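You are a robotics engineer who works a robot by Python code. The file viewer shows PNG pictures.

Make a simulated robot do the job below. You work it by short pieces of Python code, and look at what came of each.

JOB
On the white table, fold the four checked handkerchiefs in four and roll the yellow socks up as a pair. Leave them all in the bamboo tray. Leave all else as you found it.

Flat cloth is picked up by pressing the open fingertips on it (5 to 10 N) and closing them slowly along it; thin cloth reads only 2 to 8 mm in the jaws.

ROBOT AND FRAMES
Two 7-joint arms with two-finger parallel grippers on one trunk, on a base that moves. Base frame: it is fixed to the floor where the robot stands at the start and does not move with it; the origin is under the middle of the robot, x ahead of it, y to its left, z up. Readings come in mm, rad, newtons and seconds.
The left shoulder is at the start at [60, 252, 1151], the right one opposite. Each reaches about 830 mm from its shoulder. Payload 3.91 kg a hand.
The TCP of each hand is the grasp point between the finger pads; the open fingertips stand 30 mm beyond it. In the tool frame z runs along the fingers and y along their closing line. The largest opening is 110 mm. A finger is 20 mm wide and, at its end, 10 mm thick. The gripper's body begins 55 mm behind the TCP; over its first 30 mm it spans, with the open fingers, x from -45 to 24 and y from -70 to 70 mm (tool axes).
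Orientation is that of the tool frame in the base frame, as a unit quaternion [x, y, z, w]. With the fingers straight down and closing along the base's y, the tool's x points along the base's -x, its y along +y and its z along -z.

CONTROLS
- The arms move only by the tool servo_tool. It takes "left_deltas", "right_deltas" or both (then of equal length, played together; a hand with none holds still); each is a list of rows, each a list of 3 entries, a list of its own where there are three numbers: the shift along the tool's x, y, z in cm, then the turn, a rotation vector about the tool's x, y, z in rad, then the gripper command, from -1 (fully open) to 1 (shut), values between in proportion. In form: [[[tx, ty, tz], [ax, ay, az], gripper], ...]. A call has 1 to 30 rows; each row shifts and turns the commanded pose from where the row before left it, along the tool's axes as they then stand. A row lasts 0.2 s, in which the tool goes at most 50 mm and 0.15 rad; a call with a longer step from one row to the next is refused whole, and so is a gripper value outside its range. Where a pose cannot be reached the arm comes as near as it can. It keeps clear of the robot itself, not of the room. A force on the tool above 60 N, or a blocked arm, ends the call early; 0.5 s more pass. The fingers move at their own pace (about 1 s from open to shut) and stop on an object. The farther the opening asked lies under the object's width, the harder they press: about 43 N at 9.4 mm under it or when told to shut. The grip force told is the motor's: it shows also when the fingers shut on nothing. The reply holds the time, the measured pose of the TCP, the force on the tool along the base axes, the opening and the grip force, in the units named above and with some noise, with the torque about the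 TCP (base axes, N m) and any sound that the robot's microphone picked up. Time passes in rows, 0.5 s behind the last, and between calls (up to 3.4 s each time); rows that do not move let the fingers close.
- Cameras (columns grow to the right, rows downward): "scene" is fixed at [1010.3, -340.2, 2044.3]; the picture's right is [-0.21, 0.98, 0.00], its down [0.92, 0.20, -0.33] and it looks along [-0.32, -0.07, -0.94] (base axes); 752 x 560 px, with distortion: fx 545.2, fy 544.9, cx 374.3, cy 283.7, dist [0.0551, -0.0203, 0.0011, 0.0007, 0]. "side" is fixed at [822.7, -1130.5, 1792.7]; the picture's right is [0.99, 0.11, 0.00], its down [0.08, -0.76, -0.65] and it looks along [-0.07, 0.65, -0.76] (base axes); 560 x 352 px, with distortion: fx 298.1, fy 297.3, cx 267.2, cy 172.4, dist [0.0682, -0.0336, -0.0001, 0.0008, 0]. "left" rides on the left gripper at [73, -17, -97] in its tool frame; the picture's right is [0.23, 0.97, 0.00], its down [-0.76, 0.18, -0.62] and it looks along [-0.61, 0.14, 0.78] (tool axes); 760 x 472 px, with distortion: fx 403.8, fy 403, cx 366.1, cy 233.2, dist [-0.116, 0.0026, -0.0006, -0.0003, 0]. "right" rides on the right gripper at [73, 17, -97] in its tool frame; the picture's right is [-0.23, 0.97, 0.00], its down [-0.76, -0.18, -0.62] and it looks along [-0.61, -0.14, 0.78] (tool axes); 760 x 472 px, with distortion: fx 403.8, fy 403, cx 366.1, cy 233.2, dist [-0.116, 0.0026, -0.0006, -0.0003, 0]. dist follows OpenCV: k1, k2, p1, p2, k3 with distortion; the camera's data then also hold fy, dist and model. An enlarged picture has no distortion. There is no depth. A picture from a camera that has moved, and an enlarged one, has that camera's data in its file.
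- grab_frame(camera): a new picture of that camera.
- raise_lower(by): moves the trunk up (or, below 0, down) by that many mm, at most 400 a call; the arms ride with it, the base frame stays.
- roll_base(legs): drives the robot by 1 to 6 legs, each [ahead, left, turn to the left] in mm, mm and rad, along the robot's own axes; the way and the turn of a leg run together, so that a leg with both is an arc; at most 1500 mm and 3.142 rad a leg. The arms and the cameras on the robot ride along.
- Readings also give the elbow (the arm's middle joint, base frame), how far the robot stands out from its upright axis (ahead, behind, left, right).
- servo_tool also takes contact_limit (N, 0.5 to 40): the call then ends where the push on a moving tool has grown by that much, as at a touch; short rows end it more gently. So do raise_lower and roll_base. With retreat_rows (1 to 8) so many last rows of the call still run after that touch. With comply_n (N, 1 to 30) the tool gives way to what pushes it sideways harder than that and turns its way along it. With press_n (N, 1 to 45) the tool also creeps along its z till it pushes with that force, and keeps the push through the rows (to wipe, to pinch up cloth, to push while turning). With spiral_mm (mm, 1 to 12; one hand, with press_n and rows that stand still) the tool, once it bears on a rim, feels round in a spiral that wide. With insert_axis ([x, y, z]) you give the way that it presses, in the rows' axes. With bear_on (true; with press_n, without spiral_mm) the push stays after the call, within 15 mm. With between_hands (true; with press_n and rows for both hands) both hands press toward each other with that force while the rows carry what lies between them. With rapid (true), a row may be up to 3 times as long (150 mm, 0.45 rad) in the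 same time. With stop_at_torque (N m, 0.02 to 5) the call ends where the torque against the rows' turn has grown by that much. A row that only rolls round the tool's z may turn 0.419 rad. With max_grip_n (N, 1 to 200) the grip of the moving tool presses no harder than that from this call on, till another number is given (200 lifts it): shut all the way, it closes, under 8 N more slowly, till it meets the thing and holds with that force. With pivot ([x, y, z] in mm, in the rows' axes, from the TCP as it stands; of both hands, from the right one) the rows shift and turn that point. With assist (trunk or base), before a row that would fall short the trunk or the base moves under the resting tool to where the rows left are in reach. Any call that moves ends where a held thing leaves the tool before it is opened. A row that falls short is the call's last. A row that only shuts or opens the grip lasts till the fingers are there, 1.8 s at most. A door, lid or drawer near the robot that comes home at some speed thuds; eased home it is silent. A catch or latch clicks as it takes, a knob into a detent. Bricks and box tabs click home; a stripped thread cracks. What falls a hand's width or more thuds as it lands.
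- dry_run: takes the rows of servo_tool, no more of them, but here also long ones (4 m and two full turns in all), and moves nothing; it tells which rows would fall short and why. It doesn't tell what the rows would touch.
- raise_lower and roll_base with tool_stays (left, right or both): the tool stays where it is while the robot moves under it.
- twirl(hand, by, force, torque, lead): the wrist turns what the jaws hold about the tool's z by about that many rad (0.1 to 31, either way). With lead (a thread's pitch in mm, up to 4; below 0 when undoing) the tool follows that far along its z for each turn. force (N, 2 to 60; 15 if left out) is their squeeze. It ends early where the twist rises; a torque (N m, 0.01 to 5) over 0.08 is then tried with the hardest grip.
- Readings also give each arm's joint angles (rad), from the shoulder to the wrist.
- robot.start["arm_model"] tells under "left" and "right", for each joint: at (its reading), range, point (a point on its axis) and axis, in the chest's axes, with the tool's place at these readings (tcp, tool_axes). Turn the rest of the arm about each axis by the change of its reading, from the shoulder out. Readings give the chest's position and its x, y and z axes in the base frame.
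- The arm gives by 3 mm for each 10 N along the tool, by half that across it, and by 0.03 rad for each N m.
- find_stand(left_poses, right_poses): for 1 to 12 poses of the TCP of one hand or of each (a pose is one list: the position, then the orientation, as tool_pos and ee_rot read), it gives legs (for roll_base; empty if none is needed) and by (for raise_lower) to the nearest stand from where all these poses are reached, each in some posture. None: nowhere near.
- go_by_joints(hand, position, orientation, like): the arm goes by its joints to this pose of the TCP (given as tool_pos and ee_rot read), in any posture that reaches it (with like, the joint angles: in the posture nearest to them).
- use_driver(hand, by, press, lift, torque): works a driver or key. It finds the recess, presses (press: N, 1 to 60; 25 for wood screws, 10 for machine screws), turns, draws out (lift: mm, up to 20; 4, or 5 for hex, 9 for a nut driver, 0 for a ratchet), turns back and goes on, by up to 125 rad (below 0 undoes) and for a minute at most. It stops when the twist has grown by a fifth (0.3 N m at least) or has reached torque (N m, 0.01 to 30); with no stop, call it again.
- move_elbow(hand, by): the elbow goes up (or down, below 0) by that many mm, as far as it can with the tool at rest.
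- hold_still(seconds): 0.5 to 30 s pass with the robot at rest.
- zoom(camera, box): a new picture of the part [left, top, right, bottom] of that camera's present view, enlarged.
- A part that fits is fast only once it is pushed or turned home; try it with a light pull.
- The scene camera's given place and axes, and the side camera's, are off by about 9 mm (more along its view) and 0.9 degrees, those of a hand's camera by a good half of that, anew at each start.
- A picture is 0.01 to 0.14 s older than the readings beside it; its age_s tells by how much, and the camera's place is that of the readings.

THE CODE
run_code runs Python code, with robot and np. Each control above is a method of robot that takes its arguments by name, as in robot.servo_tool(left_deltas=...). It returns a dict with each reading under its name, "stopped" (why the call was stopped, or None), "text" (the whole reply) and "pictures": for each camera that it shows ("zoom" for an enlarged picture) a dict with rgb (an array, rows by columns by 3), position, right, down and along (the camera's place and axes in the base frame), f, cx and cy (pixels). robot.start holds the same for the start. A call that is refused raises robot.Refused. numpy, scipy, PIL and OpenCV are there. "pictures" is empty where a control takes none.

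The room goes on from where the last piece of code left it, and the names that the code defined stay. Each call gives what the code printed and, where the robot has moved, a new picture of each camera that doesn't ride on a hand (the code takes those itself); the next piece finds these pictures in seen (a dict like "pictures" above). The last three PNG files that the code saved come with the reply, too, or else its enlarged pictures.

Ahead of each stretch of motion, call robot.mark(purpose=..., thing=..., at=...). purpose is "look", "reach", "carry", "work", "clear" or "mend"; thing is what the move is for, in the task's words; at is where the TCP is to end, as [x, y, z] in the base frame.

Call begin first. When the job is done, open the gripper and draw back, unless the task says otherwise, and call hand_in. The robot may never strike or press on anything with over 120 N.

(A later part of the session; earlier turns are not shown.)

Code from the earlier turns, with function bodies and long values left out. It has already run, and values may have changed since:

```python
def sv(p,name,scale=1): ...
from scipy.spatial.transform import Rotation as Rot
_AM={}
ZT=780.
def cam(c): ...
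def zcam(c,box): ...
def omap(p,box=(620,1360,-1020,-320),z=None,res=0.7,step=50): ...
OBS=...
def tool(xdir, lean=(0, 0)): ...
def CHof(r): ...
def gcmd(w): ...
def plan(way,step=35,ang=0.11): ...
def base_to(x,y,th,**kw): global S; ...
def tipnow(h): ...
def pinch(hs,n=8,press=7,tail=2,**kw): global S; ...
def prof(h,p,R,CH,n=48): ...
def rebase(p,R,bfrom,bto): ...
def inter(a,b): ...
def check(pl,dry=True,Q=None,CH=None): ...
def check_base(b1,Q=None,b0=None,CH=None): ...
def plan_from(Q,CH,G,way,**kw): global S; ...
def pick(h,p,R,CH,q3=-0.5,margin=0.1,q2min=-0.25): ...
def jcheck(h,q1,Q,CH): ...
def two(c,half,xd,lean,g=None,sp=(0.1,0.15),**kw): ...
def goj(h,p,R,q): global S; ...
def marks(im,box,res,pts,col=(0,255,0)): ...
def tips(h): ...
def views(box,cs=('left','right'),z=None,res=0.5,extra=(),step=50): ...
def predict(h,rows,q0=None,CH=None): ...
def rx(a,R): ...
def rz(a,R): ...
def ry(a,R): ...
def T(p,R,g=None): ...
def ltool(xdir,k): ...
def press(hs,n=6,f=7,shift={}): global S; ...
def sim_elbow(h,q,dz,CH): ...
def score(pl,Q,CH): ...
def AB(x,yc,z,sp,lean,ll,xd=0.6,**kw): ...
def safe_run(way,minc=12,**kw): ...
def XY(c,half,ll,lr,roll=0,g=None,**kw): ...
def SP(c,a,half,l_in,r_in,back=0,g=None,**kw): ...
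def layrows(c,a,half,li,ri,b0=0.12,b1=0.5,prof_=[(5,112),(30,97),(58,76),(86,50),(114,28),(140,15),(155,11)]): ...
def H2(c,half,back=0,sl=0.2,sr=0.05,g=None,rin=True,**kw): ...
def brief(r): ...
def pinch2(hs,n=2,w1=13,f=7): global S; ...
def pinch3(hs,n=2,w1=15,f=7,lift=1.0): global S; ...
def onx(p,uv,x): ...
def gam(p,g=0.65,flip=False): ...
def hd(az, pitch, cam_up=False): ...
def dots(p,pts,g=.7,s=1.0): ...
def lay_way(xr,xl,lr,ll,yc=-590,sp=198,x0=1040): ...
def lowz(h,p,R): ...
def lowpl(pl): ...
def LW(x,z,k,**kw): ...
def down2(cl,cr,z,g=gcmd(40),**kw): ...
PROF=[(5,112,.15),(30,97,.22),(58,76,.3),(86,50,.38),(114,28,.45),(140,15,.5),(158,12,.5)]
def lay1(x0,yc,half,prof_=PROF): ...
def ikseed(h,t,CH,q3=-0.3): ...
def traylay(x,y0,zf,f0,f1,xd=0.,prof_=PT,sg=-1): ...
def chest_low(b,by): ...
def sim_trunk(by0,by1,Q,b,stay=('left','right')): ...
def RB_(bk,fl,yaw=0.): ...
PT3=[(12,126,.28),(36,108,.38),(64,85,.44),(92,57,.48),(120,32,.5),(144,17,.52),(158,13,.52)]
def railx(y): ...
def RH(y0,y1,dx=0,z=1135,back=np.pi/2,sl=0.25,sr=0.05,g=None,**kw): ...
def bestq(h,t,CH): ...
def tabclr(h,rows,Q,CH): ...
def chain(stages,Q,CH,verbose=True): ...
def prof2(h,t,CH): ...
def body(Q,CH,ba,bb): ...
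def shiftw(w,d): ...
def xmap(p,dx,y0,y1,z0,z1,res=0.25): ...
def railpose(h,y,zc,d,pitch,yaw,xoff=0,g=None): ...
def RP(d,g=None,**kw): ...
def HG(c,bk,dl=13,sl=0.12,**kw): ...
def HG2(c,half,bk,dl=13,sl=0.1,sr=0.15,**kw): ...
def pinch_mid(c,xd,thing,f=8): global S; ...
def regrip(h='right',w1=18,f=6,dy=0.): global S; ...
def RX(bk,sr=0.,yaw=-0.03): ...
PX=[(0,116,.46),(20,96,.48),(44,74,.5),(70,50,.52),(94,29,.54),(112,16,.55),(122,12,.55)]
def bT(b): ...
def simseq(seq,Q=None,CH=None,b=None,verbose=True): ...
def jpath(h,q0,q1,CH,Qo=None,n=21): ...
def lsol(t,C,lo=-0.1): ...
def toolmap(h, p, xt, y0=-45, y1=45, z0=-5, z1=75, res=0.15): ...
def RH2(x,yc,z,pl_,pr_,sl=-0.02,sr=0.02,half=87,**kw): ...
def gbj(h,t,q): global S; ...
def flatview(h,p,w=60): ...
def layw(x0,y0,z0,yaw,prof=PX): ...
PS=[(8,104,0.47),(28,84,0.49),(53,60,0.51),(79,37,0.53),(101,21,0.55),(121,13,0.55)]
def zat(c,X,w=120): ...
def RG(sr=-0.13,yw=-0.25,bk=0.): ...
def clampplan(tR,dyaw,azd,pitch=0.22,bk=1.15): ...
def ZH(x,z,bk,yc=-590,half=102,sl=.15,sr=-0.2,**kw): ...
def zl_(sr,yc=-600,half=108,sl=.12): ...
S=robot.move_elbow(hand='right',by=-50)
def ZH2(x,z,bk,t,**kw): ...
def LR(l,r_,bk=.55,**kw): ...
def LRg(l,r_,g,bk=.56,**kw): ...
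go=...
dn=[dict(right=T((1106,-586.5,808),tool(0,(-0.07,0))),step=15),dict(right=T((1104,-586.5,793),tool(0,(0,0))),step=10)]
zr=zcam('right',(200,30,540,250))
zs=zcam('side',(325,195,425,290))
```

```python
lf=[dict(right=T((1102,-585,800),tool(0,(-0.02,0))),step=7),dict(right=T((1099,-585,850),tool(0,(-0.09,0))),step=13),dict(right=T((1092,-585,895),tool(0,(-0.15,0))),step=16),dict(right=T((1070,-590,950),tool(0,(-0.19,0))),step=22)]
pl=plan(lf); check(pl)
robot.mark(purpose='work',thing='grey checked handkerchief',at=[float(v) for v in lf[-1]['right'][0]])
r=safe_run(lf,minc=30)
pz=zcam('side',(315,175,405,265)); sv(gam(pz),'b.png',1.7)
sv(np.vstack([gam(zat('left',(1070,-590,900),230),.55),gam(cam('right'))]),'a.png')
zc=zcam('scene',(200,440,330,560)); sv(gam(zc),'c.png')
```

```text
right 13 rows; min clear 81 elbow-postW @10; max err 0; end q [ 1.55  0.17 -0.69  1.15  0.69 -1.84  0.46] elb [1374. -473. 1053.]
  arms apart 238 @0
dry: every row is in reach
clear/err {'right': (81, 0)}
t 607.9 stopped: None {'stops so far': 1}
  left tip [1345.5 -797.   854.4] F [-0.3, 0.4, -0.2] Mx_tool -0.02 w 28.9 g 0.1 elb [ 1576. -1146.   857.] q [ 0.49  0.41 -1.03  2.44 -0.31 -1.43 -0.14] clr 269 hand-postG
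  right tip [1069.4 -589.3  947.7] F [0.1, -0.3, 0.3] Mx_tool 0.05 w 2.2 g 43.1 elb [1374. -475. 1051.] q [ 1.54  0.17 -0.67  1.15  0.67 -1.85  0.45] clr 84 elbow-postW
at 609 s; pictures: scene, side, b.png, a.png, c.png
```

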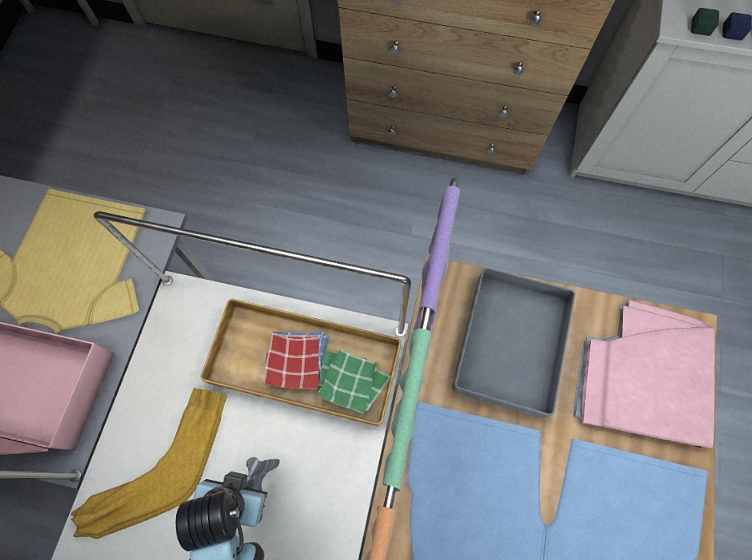

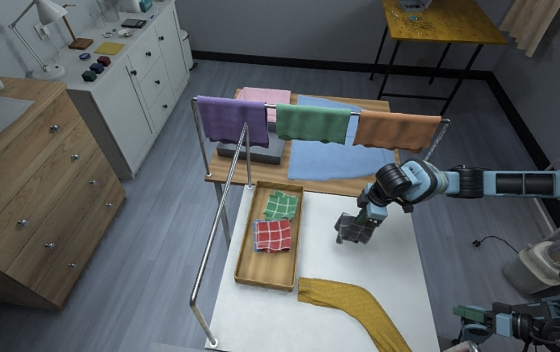

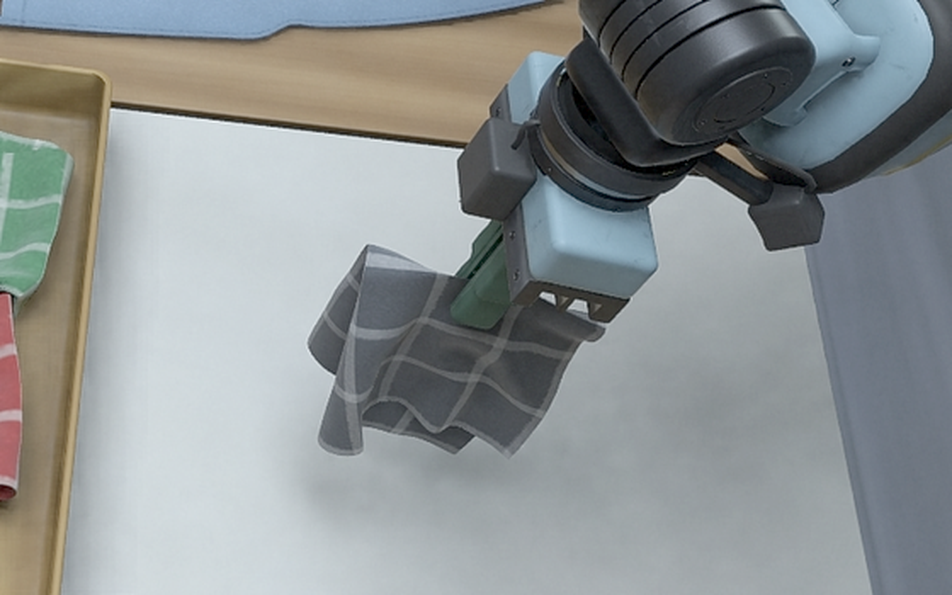

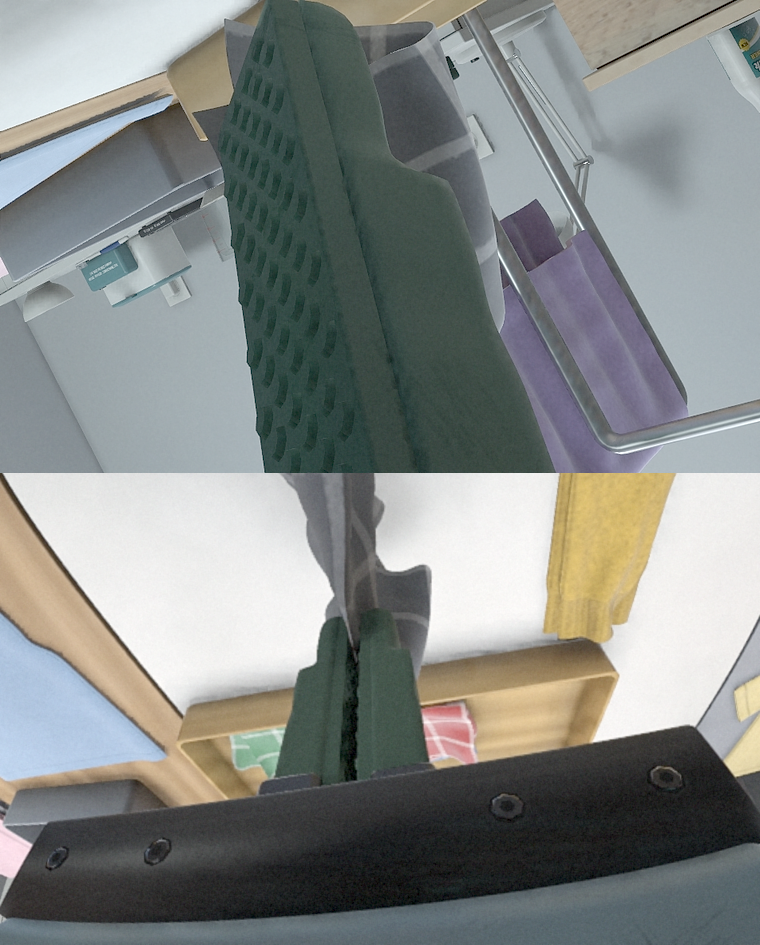

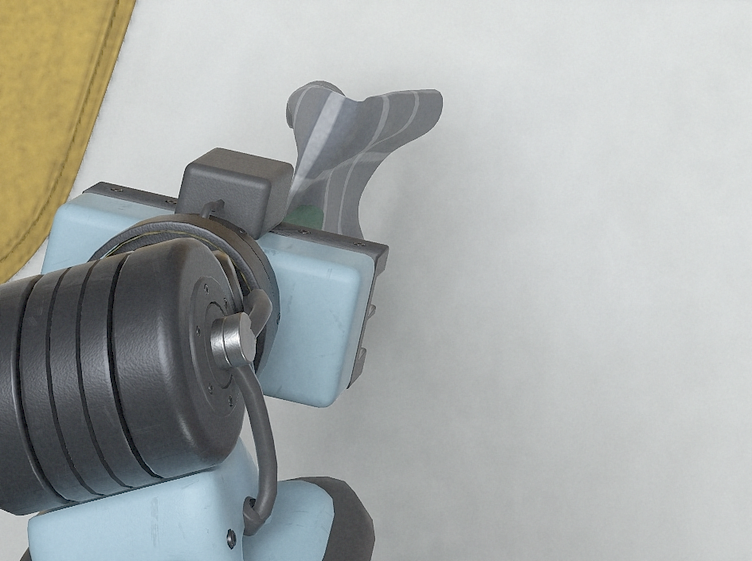

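```python
YW=0.1
turn=[dict(right=T((1020,-545,975),RX(.33,0,YW-0.04)))]
bt=(1464,-783,3.08)
app=[dict(right=T((716,-598,930),RX(.44,0,YW)),step=25)]
PS2=[(-4,104,0.46),(2,92,0.47),(34,86,0.49),(58,64,0.51),(84,39,0.53),(106,21,0.55),(122,13,0.55)]
lay=layw(716,-598,801,YW,PS2)
Q,C,bb=simseq([('turn',turn),('base',bt),('app',app),('lay',lay)])
pl=plan(turn); check(pl)
```

```text
turn     | r clr 84 elbow-postW tab 235 err 0 q6min -1.84 q4 1.02-1.14 end q3 -0.36 q5 0.37 q7 1.70 | apart 269 n 14
base [1464.   -783.      3.08] {'left': '89 hand-postG tip [1101. -796.  854.]', 'right': '64 hand-rail tip [ 767. -556.  975.]'}
app      | r clr 61 hand-rail tab 214 err 0 q6min -1.68 q4 0.72-0.96 end q3 -0.40 q5 0.31 q7 1.70 | apart 242 n 4
lay      | r clr 69 hand-rail tab 66 err 0 q6min -1.46 q4 0.69-1.52 end q3 -0.43 q5 0.24 q7 1.84 | apart 207 n 16
right 14 rows; min clear 85 elbow-postW @0; max err 0; end q [ 1.54  0.08 -0.36  1.02  0.37 -1.76  1.7 ] elb [1369. -496. 1056.]
  arms apart 270 @13
dry: every row is in reach
at 609 s; pictures: scene, side
```

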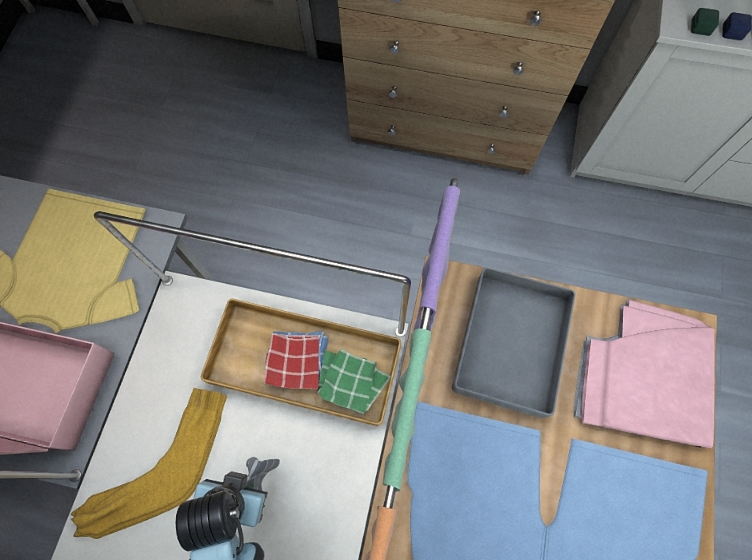

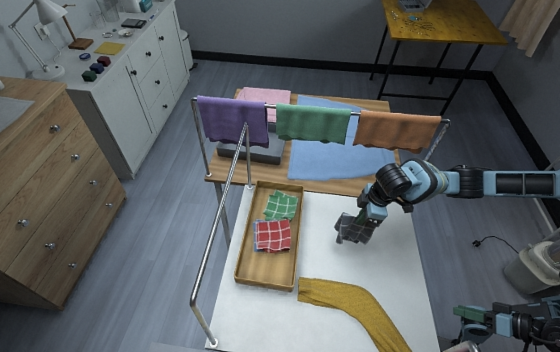

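```python
turn=[dict(right=T((1022,-570,968),RX(.35,0,YW-0.04)))]
robot.mark(purpose='carry',thing='grey checked handkerchief',at=[float(v) for v in lay[-1]['right'][0]])
r=safe_run(turn,minc=30)
r=base_to(*bt)
app=[dict(right=T((720,-598,935),RX(.44,0,YW)),step=25)]
pl=plan(app); check(pl)
r=safe_run(app,minc=30)
pz=zcam('side',(230,175,310,265)); sv(gam(pz),'b.png',1.5)
pc=zcam('scene',(230,285,360,395)); sv(gam(pc),'a.png')
sv(np.vstack([gam(cam('right')),gam(zat('left',(720,-600,860),200))]),'c.png')
```

```text
clear/err {'right': (86, 0)}
t 612.0 stopped: None {'stops so far': 1}
  left tip [1345.5 -797.   854.4] F [-0.4, 0.3, -0.1] Mx_tool 0.01 w 28.9 g 0.0 elb [ 1577. -1147.   858.] q [ 0.49  0.41 -1.03  2.44 -0.31 -1.43 -0.14] clr 269 hand-postG
  right tip [1021.9 -569.9  966.6] F [0.3, -0.3, 0.2] Mx_tool -0.06 w 2.2 g 43.3 elb [1371. -507. 1045.] q [ 1.51  0.04 -0.38  1.06  0.35 -1.75  1.74] clr 113 fore-towel
base [1463.9, -783.0, 3.079]
t 614.3 stopped: None {'stops so far': 1}
  left tip [1100.1 -795.2  853.8] F [-0.4, 0.0, -0.3] Mx_tool 0.01 w 28.9 g 0.0 elb [ 1345. -1136.   858.] q [ 0.49  0.41 -1.03  2.44 -0.31 -1.43 -0.14] clr 89 hand-postG
  right tip [ 768.4 -580.4  966.3] F [0.1, -0.3, 0.1] Mx_tool -0.04 w 2.2 g 42.8 elb [1116. -504. 1045.] q [ 1.51  0.04 -0.38  1.06  0.35 -1.75  1.74] clr 72 hand-rail
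right 3 rows; min clear 61 hand-rail @2; max err 0; end q [ 1.57 -0.02 -0.4   0.78  0.31 -1.45  1.71] elb [1108. -527. 1064.]
  arms apart 244 @2
dry: every row is in reach
clear/err {'right': (61, 0)}
t 615.8 stopped: None {'stops so far': 1}
  left tip [1100.3 -794.9  854.1] F [-0.1, 0.2, -0.1] Mx_tool -0.02 w 28.9 g 0.0 elb [ 1344. -1136.   858.] q [ 0.49  0.41 -1.03  2.44 -0.31 -1.43 -0.14] clr 90 hand-postG
  right tip [ 720.5 -597.9  936. ] F [0.2, -0.6, 0.3] Mx_tool -0.03 w 2.2 g 43.3 elb [1108. -526. 1063.] q [ 1.56 -0.02 -0.39  0.79  0.31 -1.46  1.7 ] clr 61 hand-rail
at 617 s; pictures: scene, side, b.png, a.png, c.png
```

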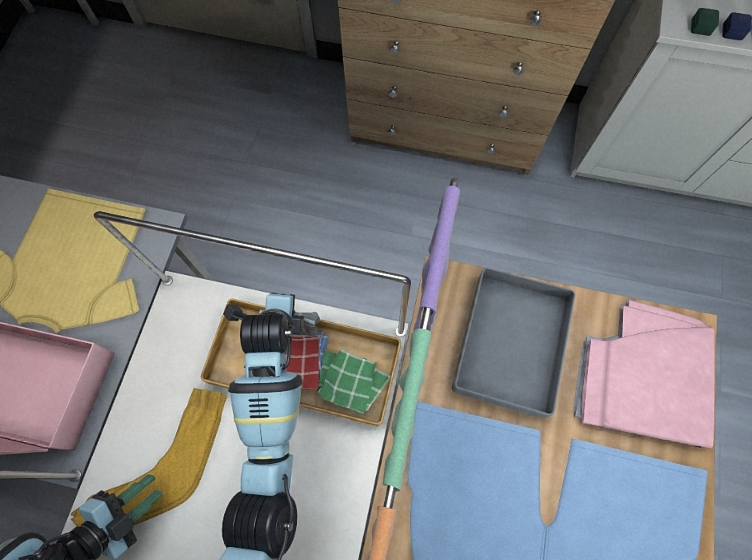

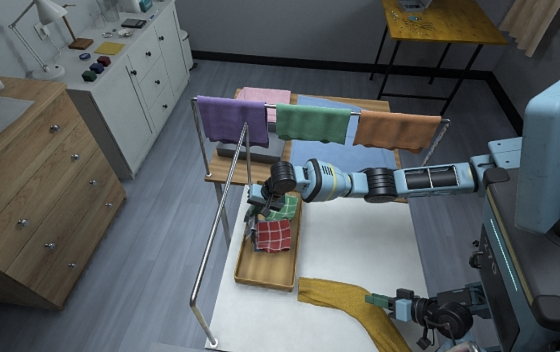

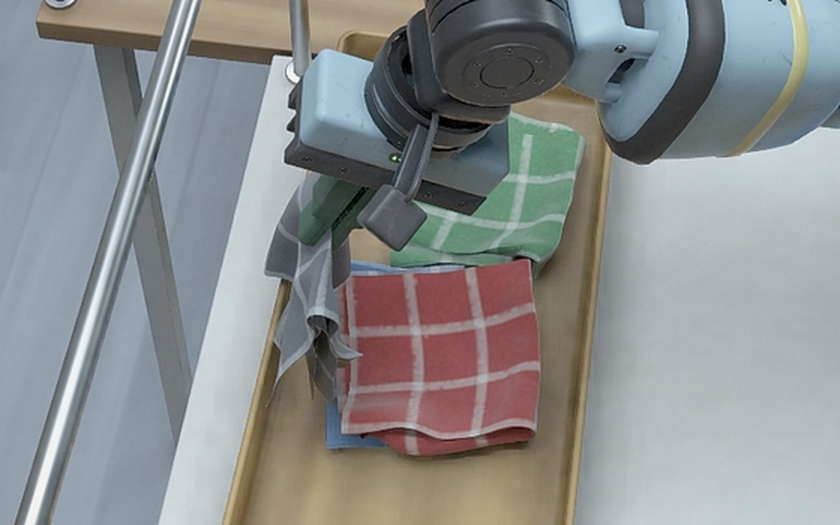

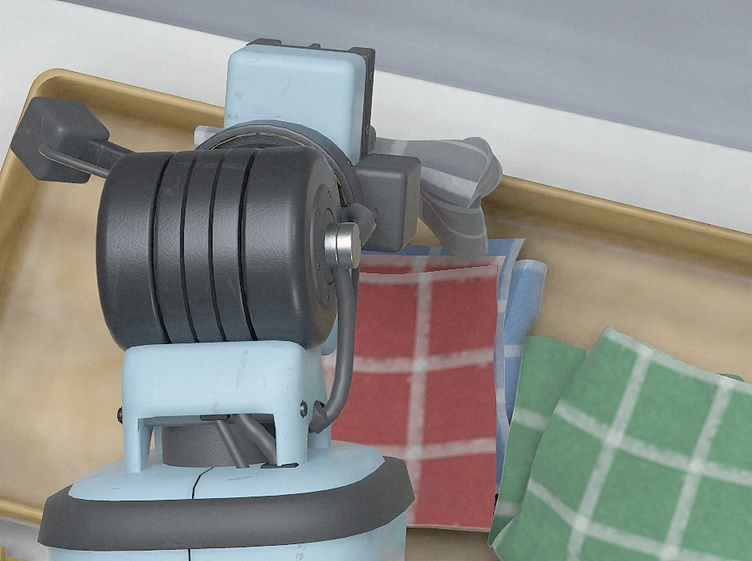

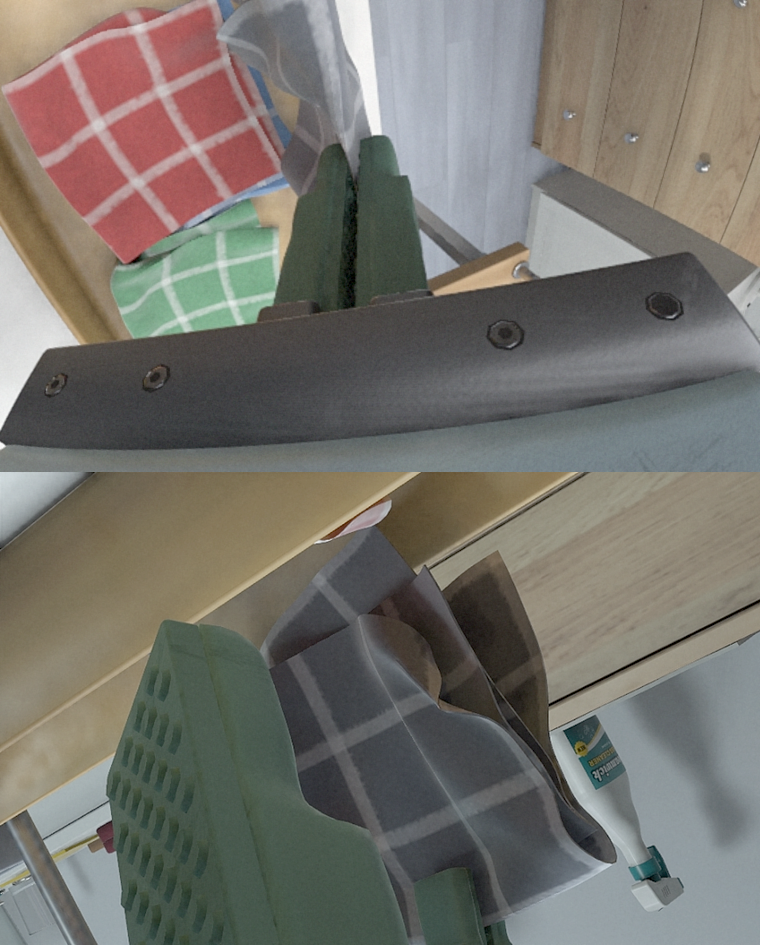

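```python
PS2=[(5,108,0.46),(12,93,0.47),(36,85,0.49),(60,63,0.51),(85,39,0.53),(106,22,0.55),(123,14,0.55)]
lay=layw(716,-598,801,YW,PS2)
pl=plan(lay); check(pl)
r=safe_run(lay,minc=30)
pz=zcam('side',(235,185,315,270)); sv(gam(pz),'b.png',1.7)
pc=zcam('scene',(250,300,380,420)); sv(gam(pc),'a.png')
sv(np.vstack([gam(cam('right')),gam(zat('left',(790,-620,820),240))]),'c.png')
```

```text
right 16 rows; min clear 71 hand-rail @0; max err 0; end q [ 0.97  0.16 -0.42  1.53  0.23 -1.45  1.83] elb [1229. -475.  905.]
  arms apart 206 @15
dry: every row is in reach
clear/err {'right': (71, 0)}
t 620.4 stopped: None {'stops so far': 1}
  left tip [1100.1 -795.1  854. ] F [-0.2, 0.1, -0.2] Mx_tool -0.00 w 28.9 g 0.0 elb [ 1344. -1136.   858.] q [ 0.49  0.41 -1.03  2.44 -0.31 -1.42 -0.14] clr 89 hand-postG
  right tip [ 838.6 -585.9  814.7] F [0.2, -0.2, 0.4] Mx_tool -0.04 w 2.2 g 42.9 elb [1228. -476.  906.] q [ 0.96  0.15 -0.41  1.53  0.23 -1.45  1.83] clr 95 elbow-postW
at 620 s; pictures: scene, side, b.png, a.png, c.png
```

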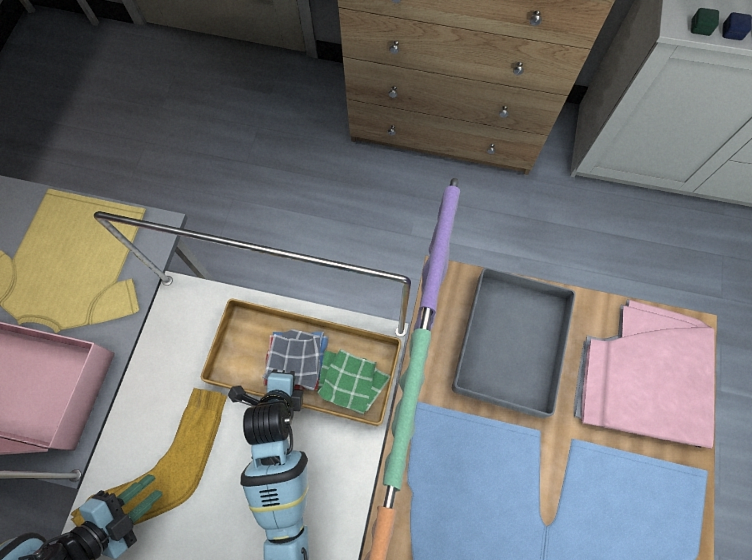

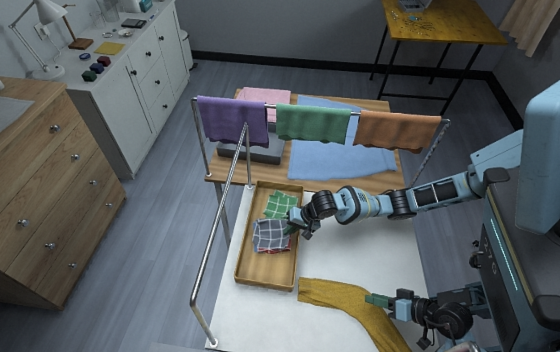

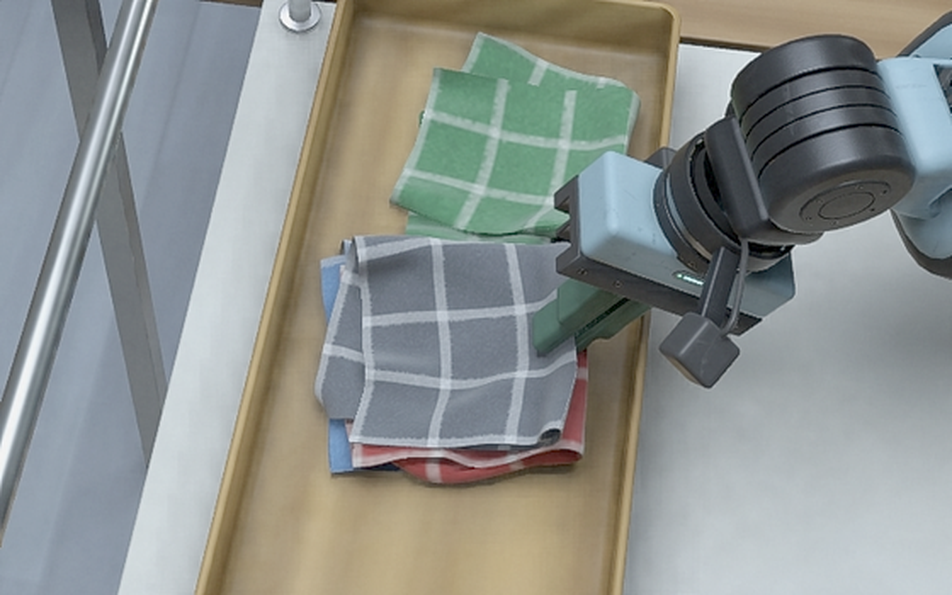

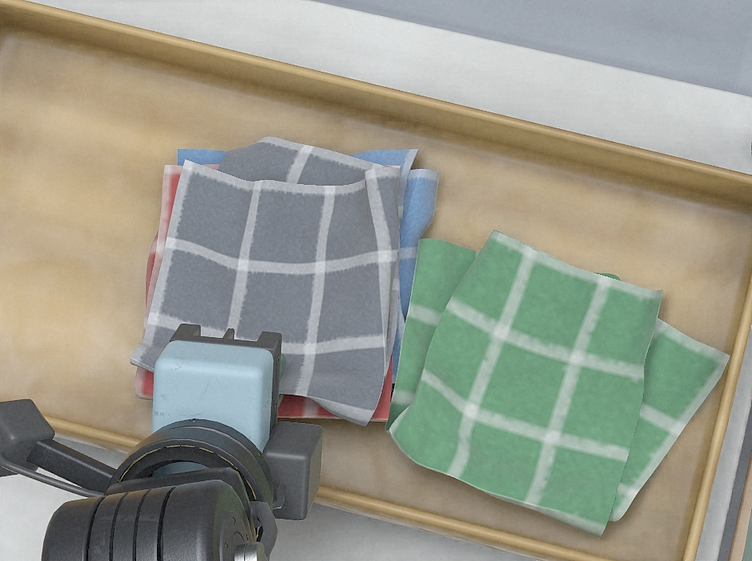

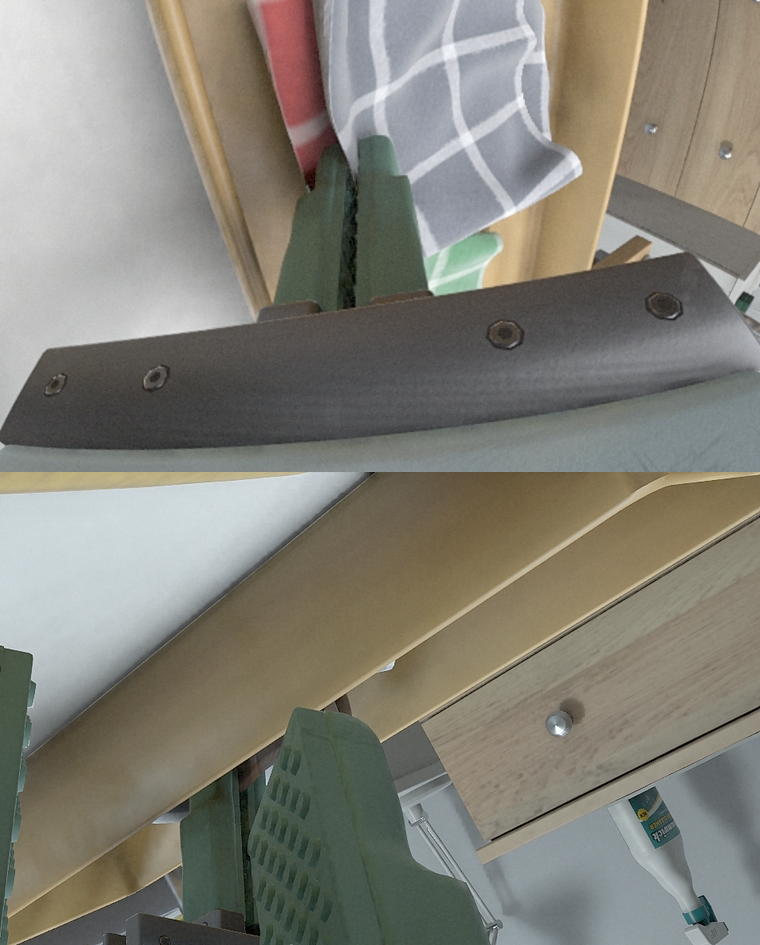

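```python
t0=tipnow('right')
w=[dict(right=T(t0+[0.5,0,2],RX(.54,0,YW),gcmd(10))),dict(right=T(t0+[3,0,4],RX(.53,0,YW),gcmd(18)),n=2),dict(right=T(t0+[16,1,20],RX(.52,0,YW)),step=10),dict(right=T(t0+[60,6,70],RX(.5,0,YW)),step=25)]
robot.mark(purpose='clear',thing='grey checked handkerchief',at=[float(v) for v in w[-1]['right'][0]])
r=safe_run(w)
pz=zcam('side',(235,185,315,270)); sv(gam(pz),'b.png',1.7)
pc=zcam('scene',(250,305,400,420)); sv(omap(pc,(680,900,-690,-340),z=800,res=0.35,step=20),'a.png')
sv(gam(cam('right')),'c.png')
```

```text
clear/err {'right': (80, 0)}
t 622.7 stopped: None {'stops so far': 1}
  left tip [1100.2 -795.   854. ] F [-0.2, 0.0, -0.2] Mx_tool 0.00 w 28.9 g 0.0 elb [ 1344. -1136.   858.] q [ 0.49  0.41 -1.03  2.44 -0.31 -1.43 -0.14] clr 90 hand-postG
  right tip [ 898.5 -578.9  884.4] F [-0.2, -0.2, 0.5] Mx_tool -0.02 w 18.1 g 0.0 elb [1235. -460.  904.] q [ 0.95  0.2  -0.39  1.85  0.28 -1.78  1.88] clr 78 elbow-postW
at 623 s; pictures: scene, side, b.png, a.png, c.png
```

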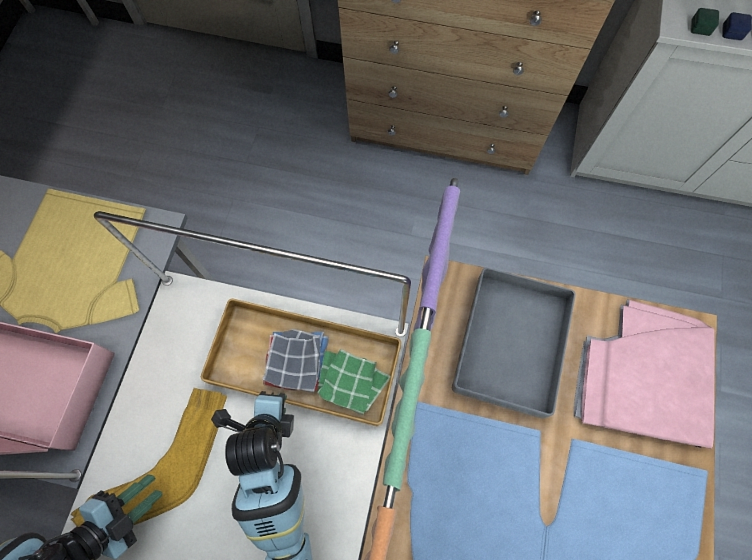

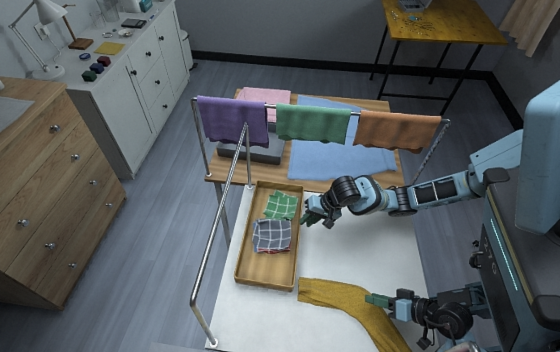

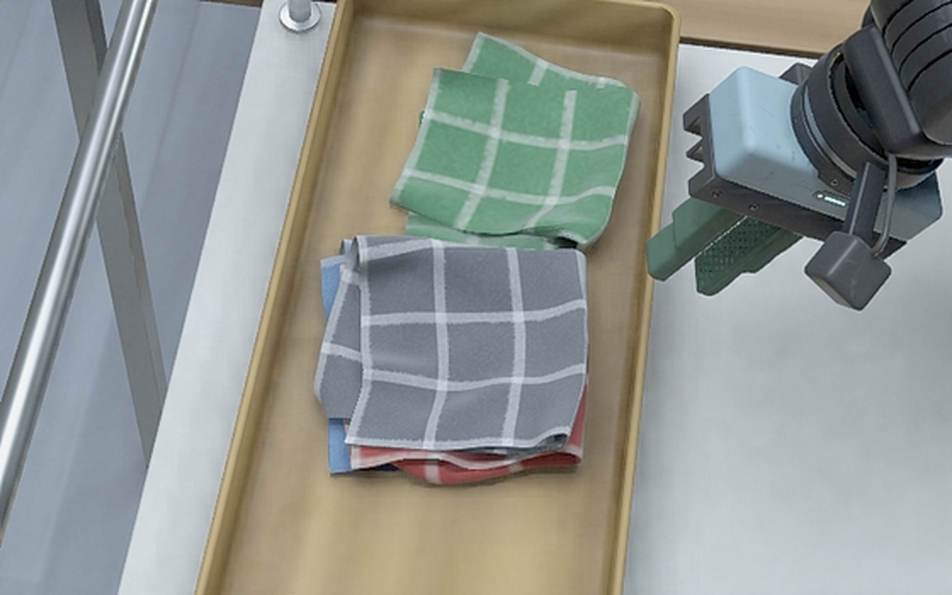

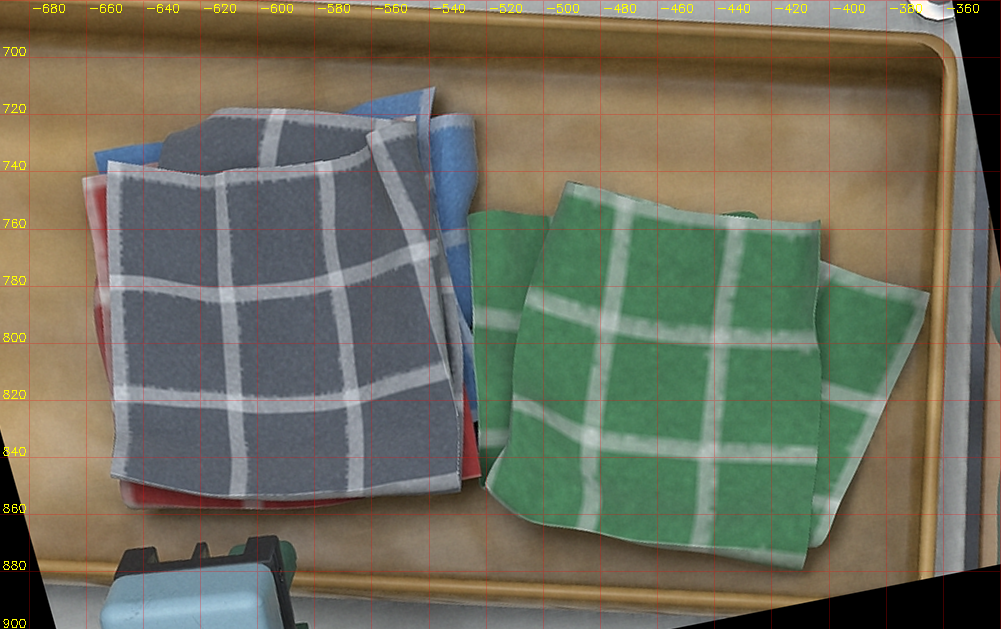

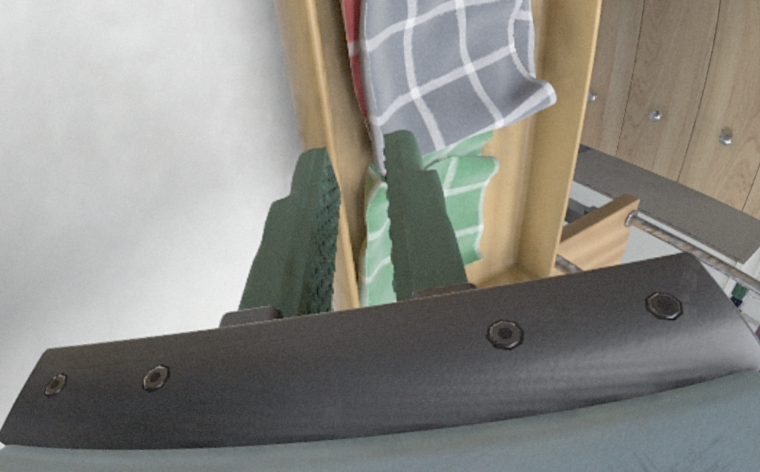

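```python
C=CHof(S)
def RG2(yw,bk=0.,sr=0.): return RX(bk,sr,yw)
way=[dict(right=T((870,-500,865),RG2(-0.05,0.28,0.05),gcmd(33))),dict(right=T((850,-466,822),RG2(-0.12,0.1,0.03)),step=20),dict(right=T((846,-464,800),RG2(-0.12,0.02,0.02)),step=11)]
pl=plan(way+[dict(right=T((846,-464,787),RG2(-0.12,0.0,0.02)))]); check(pl)
print(prof2('right',T((846,-464,787),RG2(-0.12,0.0,0.02)),C))
print(_AM['right'][5].round(2))
```

```text
right 11 rows; min clear 54 fore-towel @6; max err 0; end q [ 1.3   0.18 -0.31  0.88  0.34 -1.73  1.75] elb [1154. -460.  987.]
  arms apart 232 @0
dry: every row is in reach
0.7:86(1008) 0.6:86(999) 0.5:86(992) 0.3:86(986) 0.2:85(982) 0.1:80(980) -0.0:74(980) -0.1:68(981) -0.3:62(985) -0.4:56(990) -0.5:45(996) -0.6:31(1004) -0.8:17(1014) -0.9:5(1024) -1.0:-5(1036) -1.2:-14(1048) -1.3:-18(1062) -1.5:-18(1075) -1.6:-13(1089)
[[-1.15  2.97]
 [-0.4   2.57]
 [-2.57  2.57]
 [ 0.03  2.51]
 [-2.86  2.86]
 [-2.01  2.01]
 [-3.    3.  ]]
at 623 s; pictures: scene, side
```

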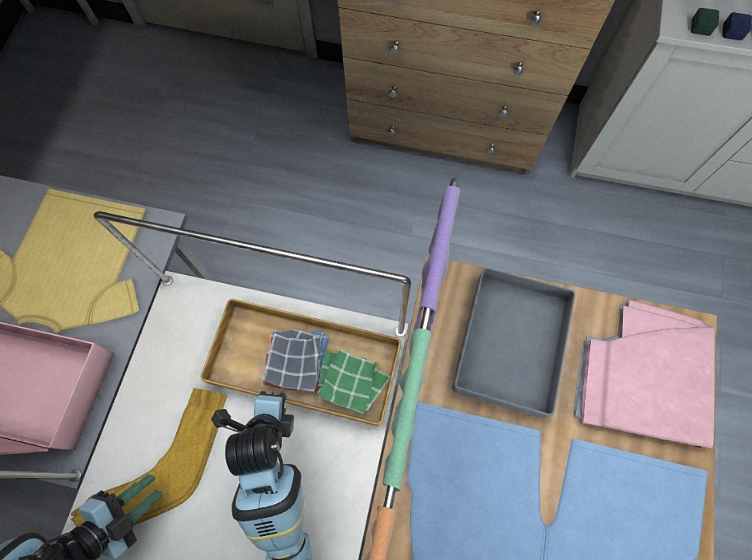

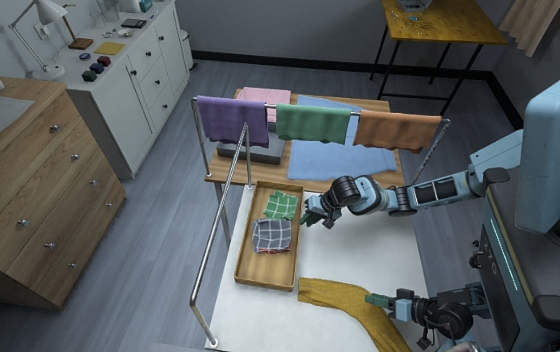

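```python
pin=way+[dict(right=T((846,-464,787),RG2(-0.12,0.0,0.02)))]
lf=[dict(right=T((843,-468,850),RG2(-0.15,0.1,0.03))),dict(right=T((835,-560,945),tool(-2.0,(-0.28,-0.05))))]
bz=(1708,-798,3.04)
for yR,hdg,azd in [(-690,-2.8,188),(-720,-2.85,186)]:
    tr=T((1050,yR,1000),tool(hdg,(-0.35,-0.1)))
    xd=np.array([np.cos(hdg),np.sin(hdg),0]); Cn=np.array([1050,yR,1000.])-96*xd+[0,0,-55]
    RL=hd(np.radians(azd),0.25); print(Cn.round())
    mid=dict(left=T(Cn+[150,-35,-30],hd(np.radians(azd-18),0.5)@Rot.from_euler('z',0.6).as_matrix(),gcmd(36)),right=T((1070,(yR-560)/2,975),tool((hdg-2)/2,(-0.32,-0.08))))
    Q,C,bb=simseq([('pin',pin),('lift',lf),('base',bz),('pre',[mid,dict(right=tr,left=T(Cn-55*RL[:,2],RL))]),('in',[dict(left=T(Cn+22*RL[:,2],RL))])])
```

```text
[1140. -658.  945.]
pin      | r clr 54 fore-towel tab 74 err 0 q6min -1.87 q4 0.88-1.76 end q3 -0.31 q5 0.34 q7 1.75 | apart 231 n 11
lift     | r clr 51 fore-towel tab 140 err 0 q6min -1.95 q4 1.02-1.40 end q3 -0.28 q5 0.32 q7 2.26 | apart 240 n 6
base [1708.   -798.      3.04] {'left': '89 hand-postG tip [1345. -796.  854.]', 'right': '87 elbow-postW tip [1089. -551.  945.]'}
pre      | l clr 213 hand-towel tab 999 err 0 q6min -1.70 q4 1.53-2.39 end q3 -1.20 q5 -0.82 q7 1.21 | r clr 103 fore-towel tab 195 err 0 q6min -1.95 q4 1.17-1.39 end q3 -0.05 q5 -0.11 q7 2.95 | apart -72 n 13
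in       | l clr 219 hand-towel tab 143 err 0 q6min -1.65 q4 1.35-1.48 end q3 -1.11 q5 -0.75 q7 1.28 | apart -72 n 3
[1142. -692.  945.]
pin      | r clr 54 fore-towel tab 74 err 0 q6min -1.87 q4 0.88-1.76 end q3 -0.31 q5 0.34 q7 1.75 | apart 231 n 11
lift     | r clr 51 fore-towel tab 140 err 0 q6min -1.95 q4 1.02-1.40 end q3 -0.28 q5 0.32 q7 2.26 | apart 240 n 6
base [1708.   -798.      3.04] {'left': '89 hand-postG tip [1345. -796.  854.]', 'right': '87 elbow-postW tip [1089. -551.  945.]'}
pre      | l clr 252 hand-towel tab 999 err 0 q6min -1.58 q4 1.71-2.40 end q3 -1.08 q5 -0.93 q7 1.05 | r clr 105 fore-towel tab 196 err 12 q6min -1.96 q4 1.15-1.39 end q3 -0.09 q5 -0.05 q7 2.95 | apart -56 n 13
in       | l clr 250 hand-postG tab 168 err 0 q6min -1.53 q4 1.52-1.65 end q3 -0.98 q5 -0.84 q7 1.13 | apart -55 n 3
at 623 s; pictures: none, as the robot has not moved
```

```python
print(PROF,PT3,PX,PS,PS2)
print(way)
brief(S)
```

```text
[(5, 112, 0.15), (30, 97, 0.22), (58, 76, 0.3), (86, 50, 0.38), (114, 28, 0.45), (140, 15, 0.5), (158, 12, 0.5)] [(12, 126, 0.28), (36, 108, 0.38), (64, 85, 0.44), (92, 57, 0.48), (120, 32, 0.5), (144, 17, 0.52), (158, 13, 0.52)] [(0, 116, 0.46), (20, 96, 0.48), (44, 74, 0.5), (70, 50, 0.52), (94, 29, 0.54), (112, 16, 0.55), (122, 12, 0.55)] [(8, 104, 0.47), (28, 84, 0.49), (53, 60, 0.51), (79, 37, 0.53), (101, 21, 0.55), (121, 13, 0.55)] [(5, 108, 0.46), (12, 93, 0.47), (36, 85, 0.49), (60, 63, 0.51), (85, 39, 0.53), (106, 22, 0.55), (123, 14, 0.55)]
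[{'right': (array([ 878.19, -501.91,  893.8 ]), array([[-0.06, -0.96, -0.27],
       [-1.  ,  0.05,  0.06],
       [-0.05,  0.28, -0.96]]), 0.4)}, {'right': (array([ 852.86, -467.25,  851.84]), array([[-0.12, -0.99, -0.1 ],
       [-0.99,  0.12,  0.04],
       [-0.03,  0.1 , -0.99]]), None), 'step': 20}, {'right': (array([ 846.52, -464.67,  829.99]), array([[-0.12, -0.99, -0.02],
       [-0.99,  0.12,  0.02],
       [-0.02,  0.02, -1.  ]]), None), 'step': 11}]
t 622.7 stopped: None {'stops so far': 1}
  left tip [1100.2 -795.   854. ] F [-0.2, 0.0, -0.2] Mx_tool 0.00 w 28.9 g 0.0 elb [ 1344. -1136.   858.] q [ 0.49  0.41 -1.03  2.44 -0.31 -1.43 -0.14] clr 90 hand-postG
  right tip [ 898.5 -578.9  884.4] F [-0.2, -0.2, 0.5] Mx_tool -0.02 w 18.1 g 0.0 elb [1235. -460.  904.] q [ 0.95  0.2  -0.39  1.85  0.28 -1.78  1.88] clr 78 elbow-postW
at 623 s; pictures: none, as the robot has not moved
```

```python
p=cam('scene'); sv(p,'a.png',1.4)
z=zat('scene',(790,-570,800),w=240); sv(omap(z,(660,920,-800,-330),z=795,res=0.45),'b.png')
z2=zat('scene',(1060,-830,790),w=260); sv(omap(z2,(850,1300,-1020,-660),z=785,res=0.5),'c.png')
```

```text
at 623 s; pictures: a.png, b.png, c.png
```

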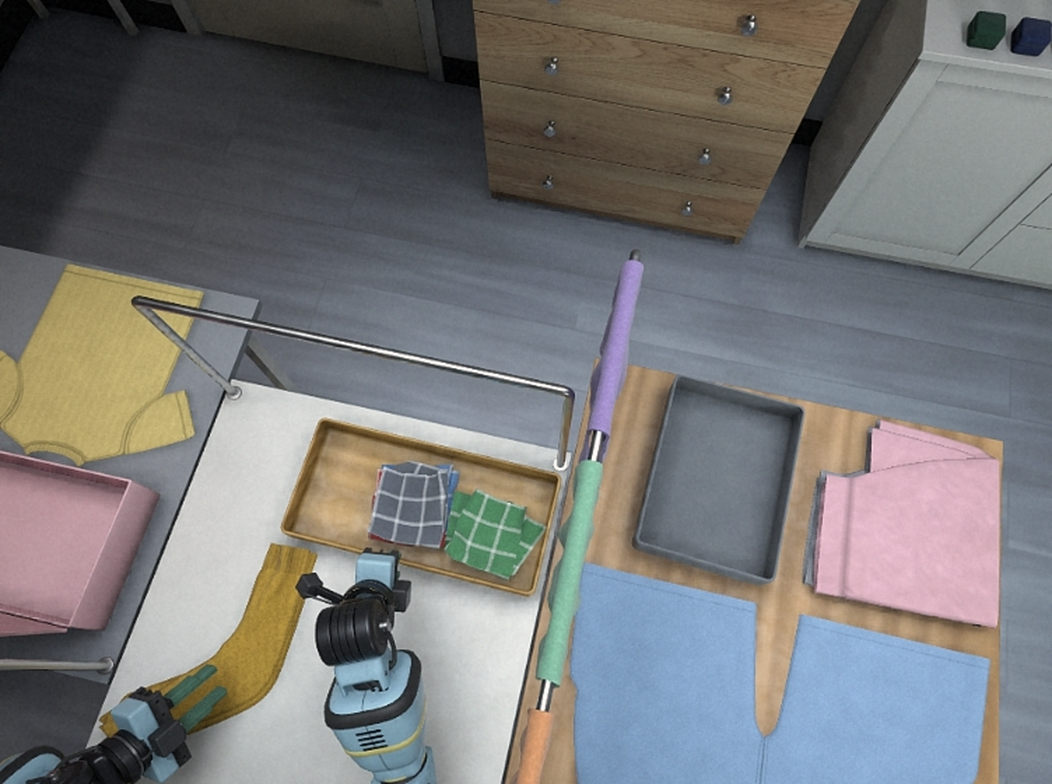

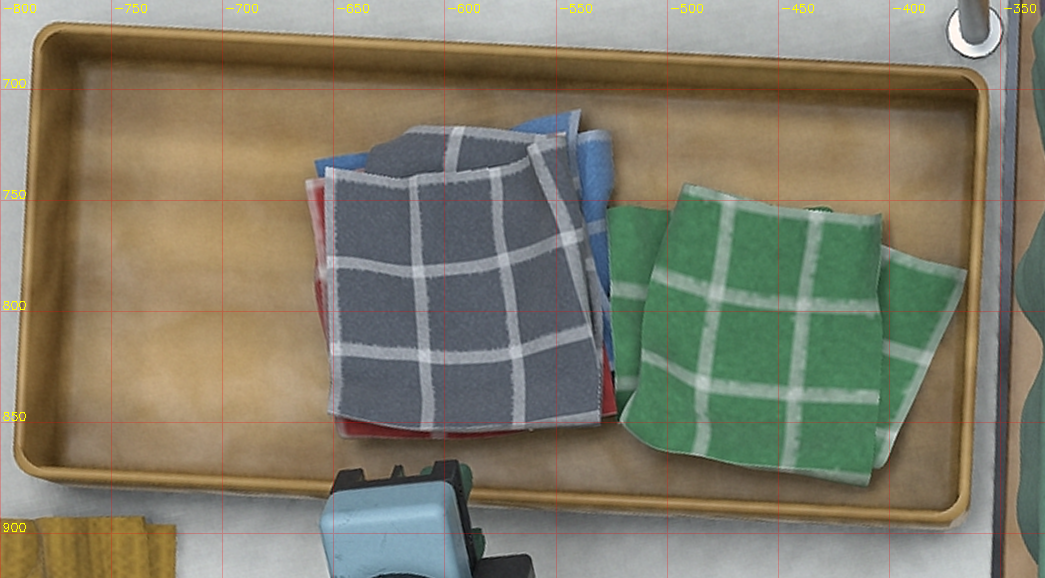

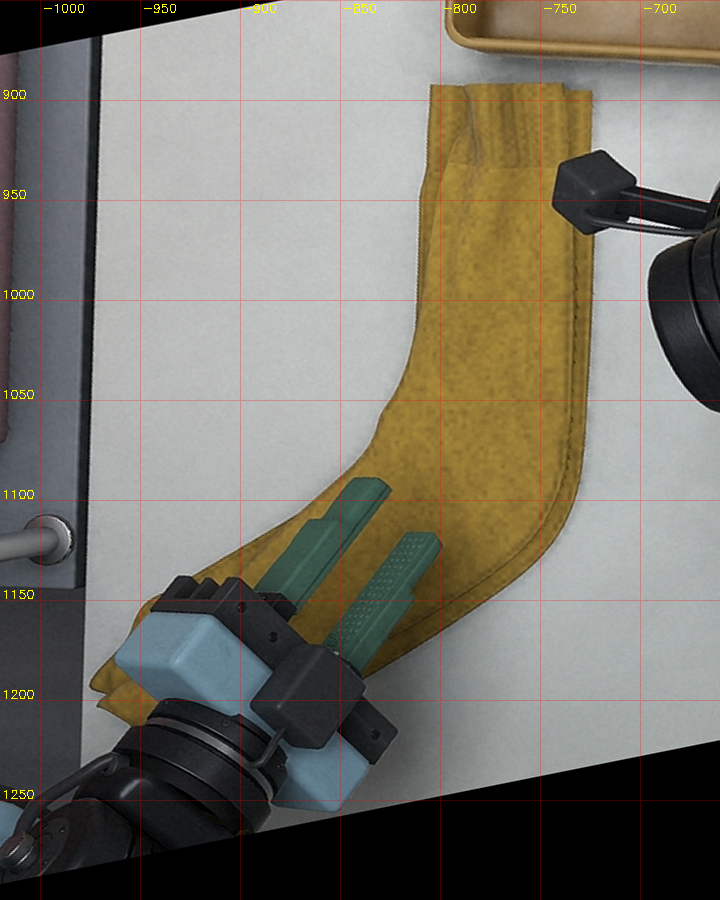

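```python
zs=zat('side',(790,-410,790),w=70); sv(gam(zs,.8),'a.png')
zc=zat('scene',(800,-400,790),w=110); sv(gam(zc,.8),'b.png')
pr=cam('right'); sv(gam(pr,.7),'c.png',1.3)
print(OBS.keys() if isinstance(OBS,dict) else OBS)
for sr,bk,yaw in [(.3,.0,-.2),(.35,0,-.3),(.4,0,-.3),(.25,0,-.2),(.35,0,0)]:
    R=RX(bk,sr,yaw)
    w=[dict(right=T((850,-470,865),RX(.25,sr*.6,yaw*.6),gcmd(26))),dict(right=T((803,-392,822),R),step=20),dict(right=T((801,-386,788),R),step=11)]
    print(sr,bk,yaw); simseq([('in',w)])
```

```text
[('postW', (1312, -336, 780), (1312, -336, 1178), 8), ('railW', (1312, -336, 1178), (476, -310, 1178), 12), ('towel', (1280, -335, 1060), (490, -310, 1040), 20), ('towel', (1280, -335, 1120), (490, -310, 1110), 15), ('postG', (1119, -1001, 780), (1119, -1001, 1280), 8), ('railG', (1119, -1001, 1280), (1100, -1600, 1280), 10), ('rail', (651, -949, 1135), (669, -361, 1135), 9), ('postR', (651, -951, 780), (651, -949, 1135), 8), ('postL', (668, -361, 780), (669, -361, 1135), 8), ('pink', (830, -1040, 860), (1050, -1040, 860), 25)]
0.3 0.0 -0.2
in       | r clr 54 elbow-towel tab 75 err 15 q6min -1.87 q4 0.08-1.76 end q3 -0.40 q5 0.10 q7 1.73 | apart 229 n 14
0.35 0 -0.3
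in       | r clr 59 fore-towel tab 73 err 23 q6min -1.88 q4 0.32-1.77 end q3 -0.38 q5 0.04 q7 1.85 | apart 225 n 15
0.4 0 -0.3
in       | r clr 64 elbow-towel tab 73 err 25 q6min -1.89 q4 0.24-1.77 end q3 -0.39 q5 -0.00 q7 1.87 | apart 224 n 15
0.25 0 -0.2
in       | r clr 46 fore-towel tab 75 err 14 q6min -1.86 q4 0.08-1.76 end q3 -0.38 q5 0.14 q7 1.70 | apart 230 n 14
0.35 0 0
in       | r clr 49 elbow-towel tab 76 err 11 q6min -1.85 q4 0.19-1.76 end q3 -0.52 q5 0.16 q7 1.61 | apart 230 n 14
at 623 s; pictures: a.png, b.png, c.png
```

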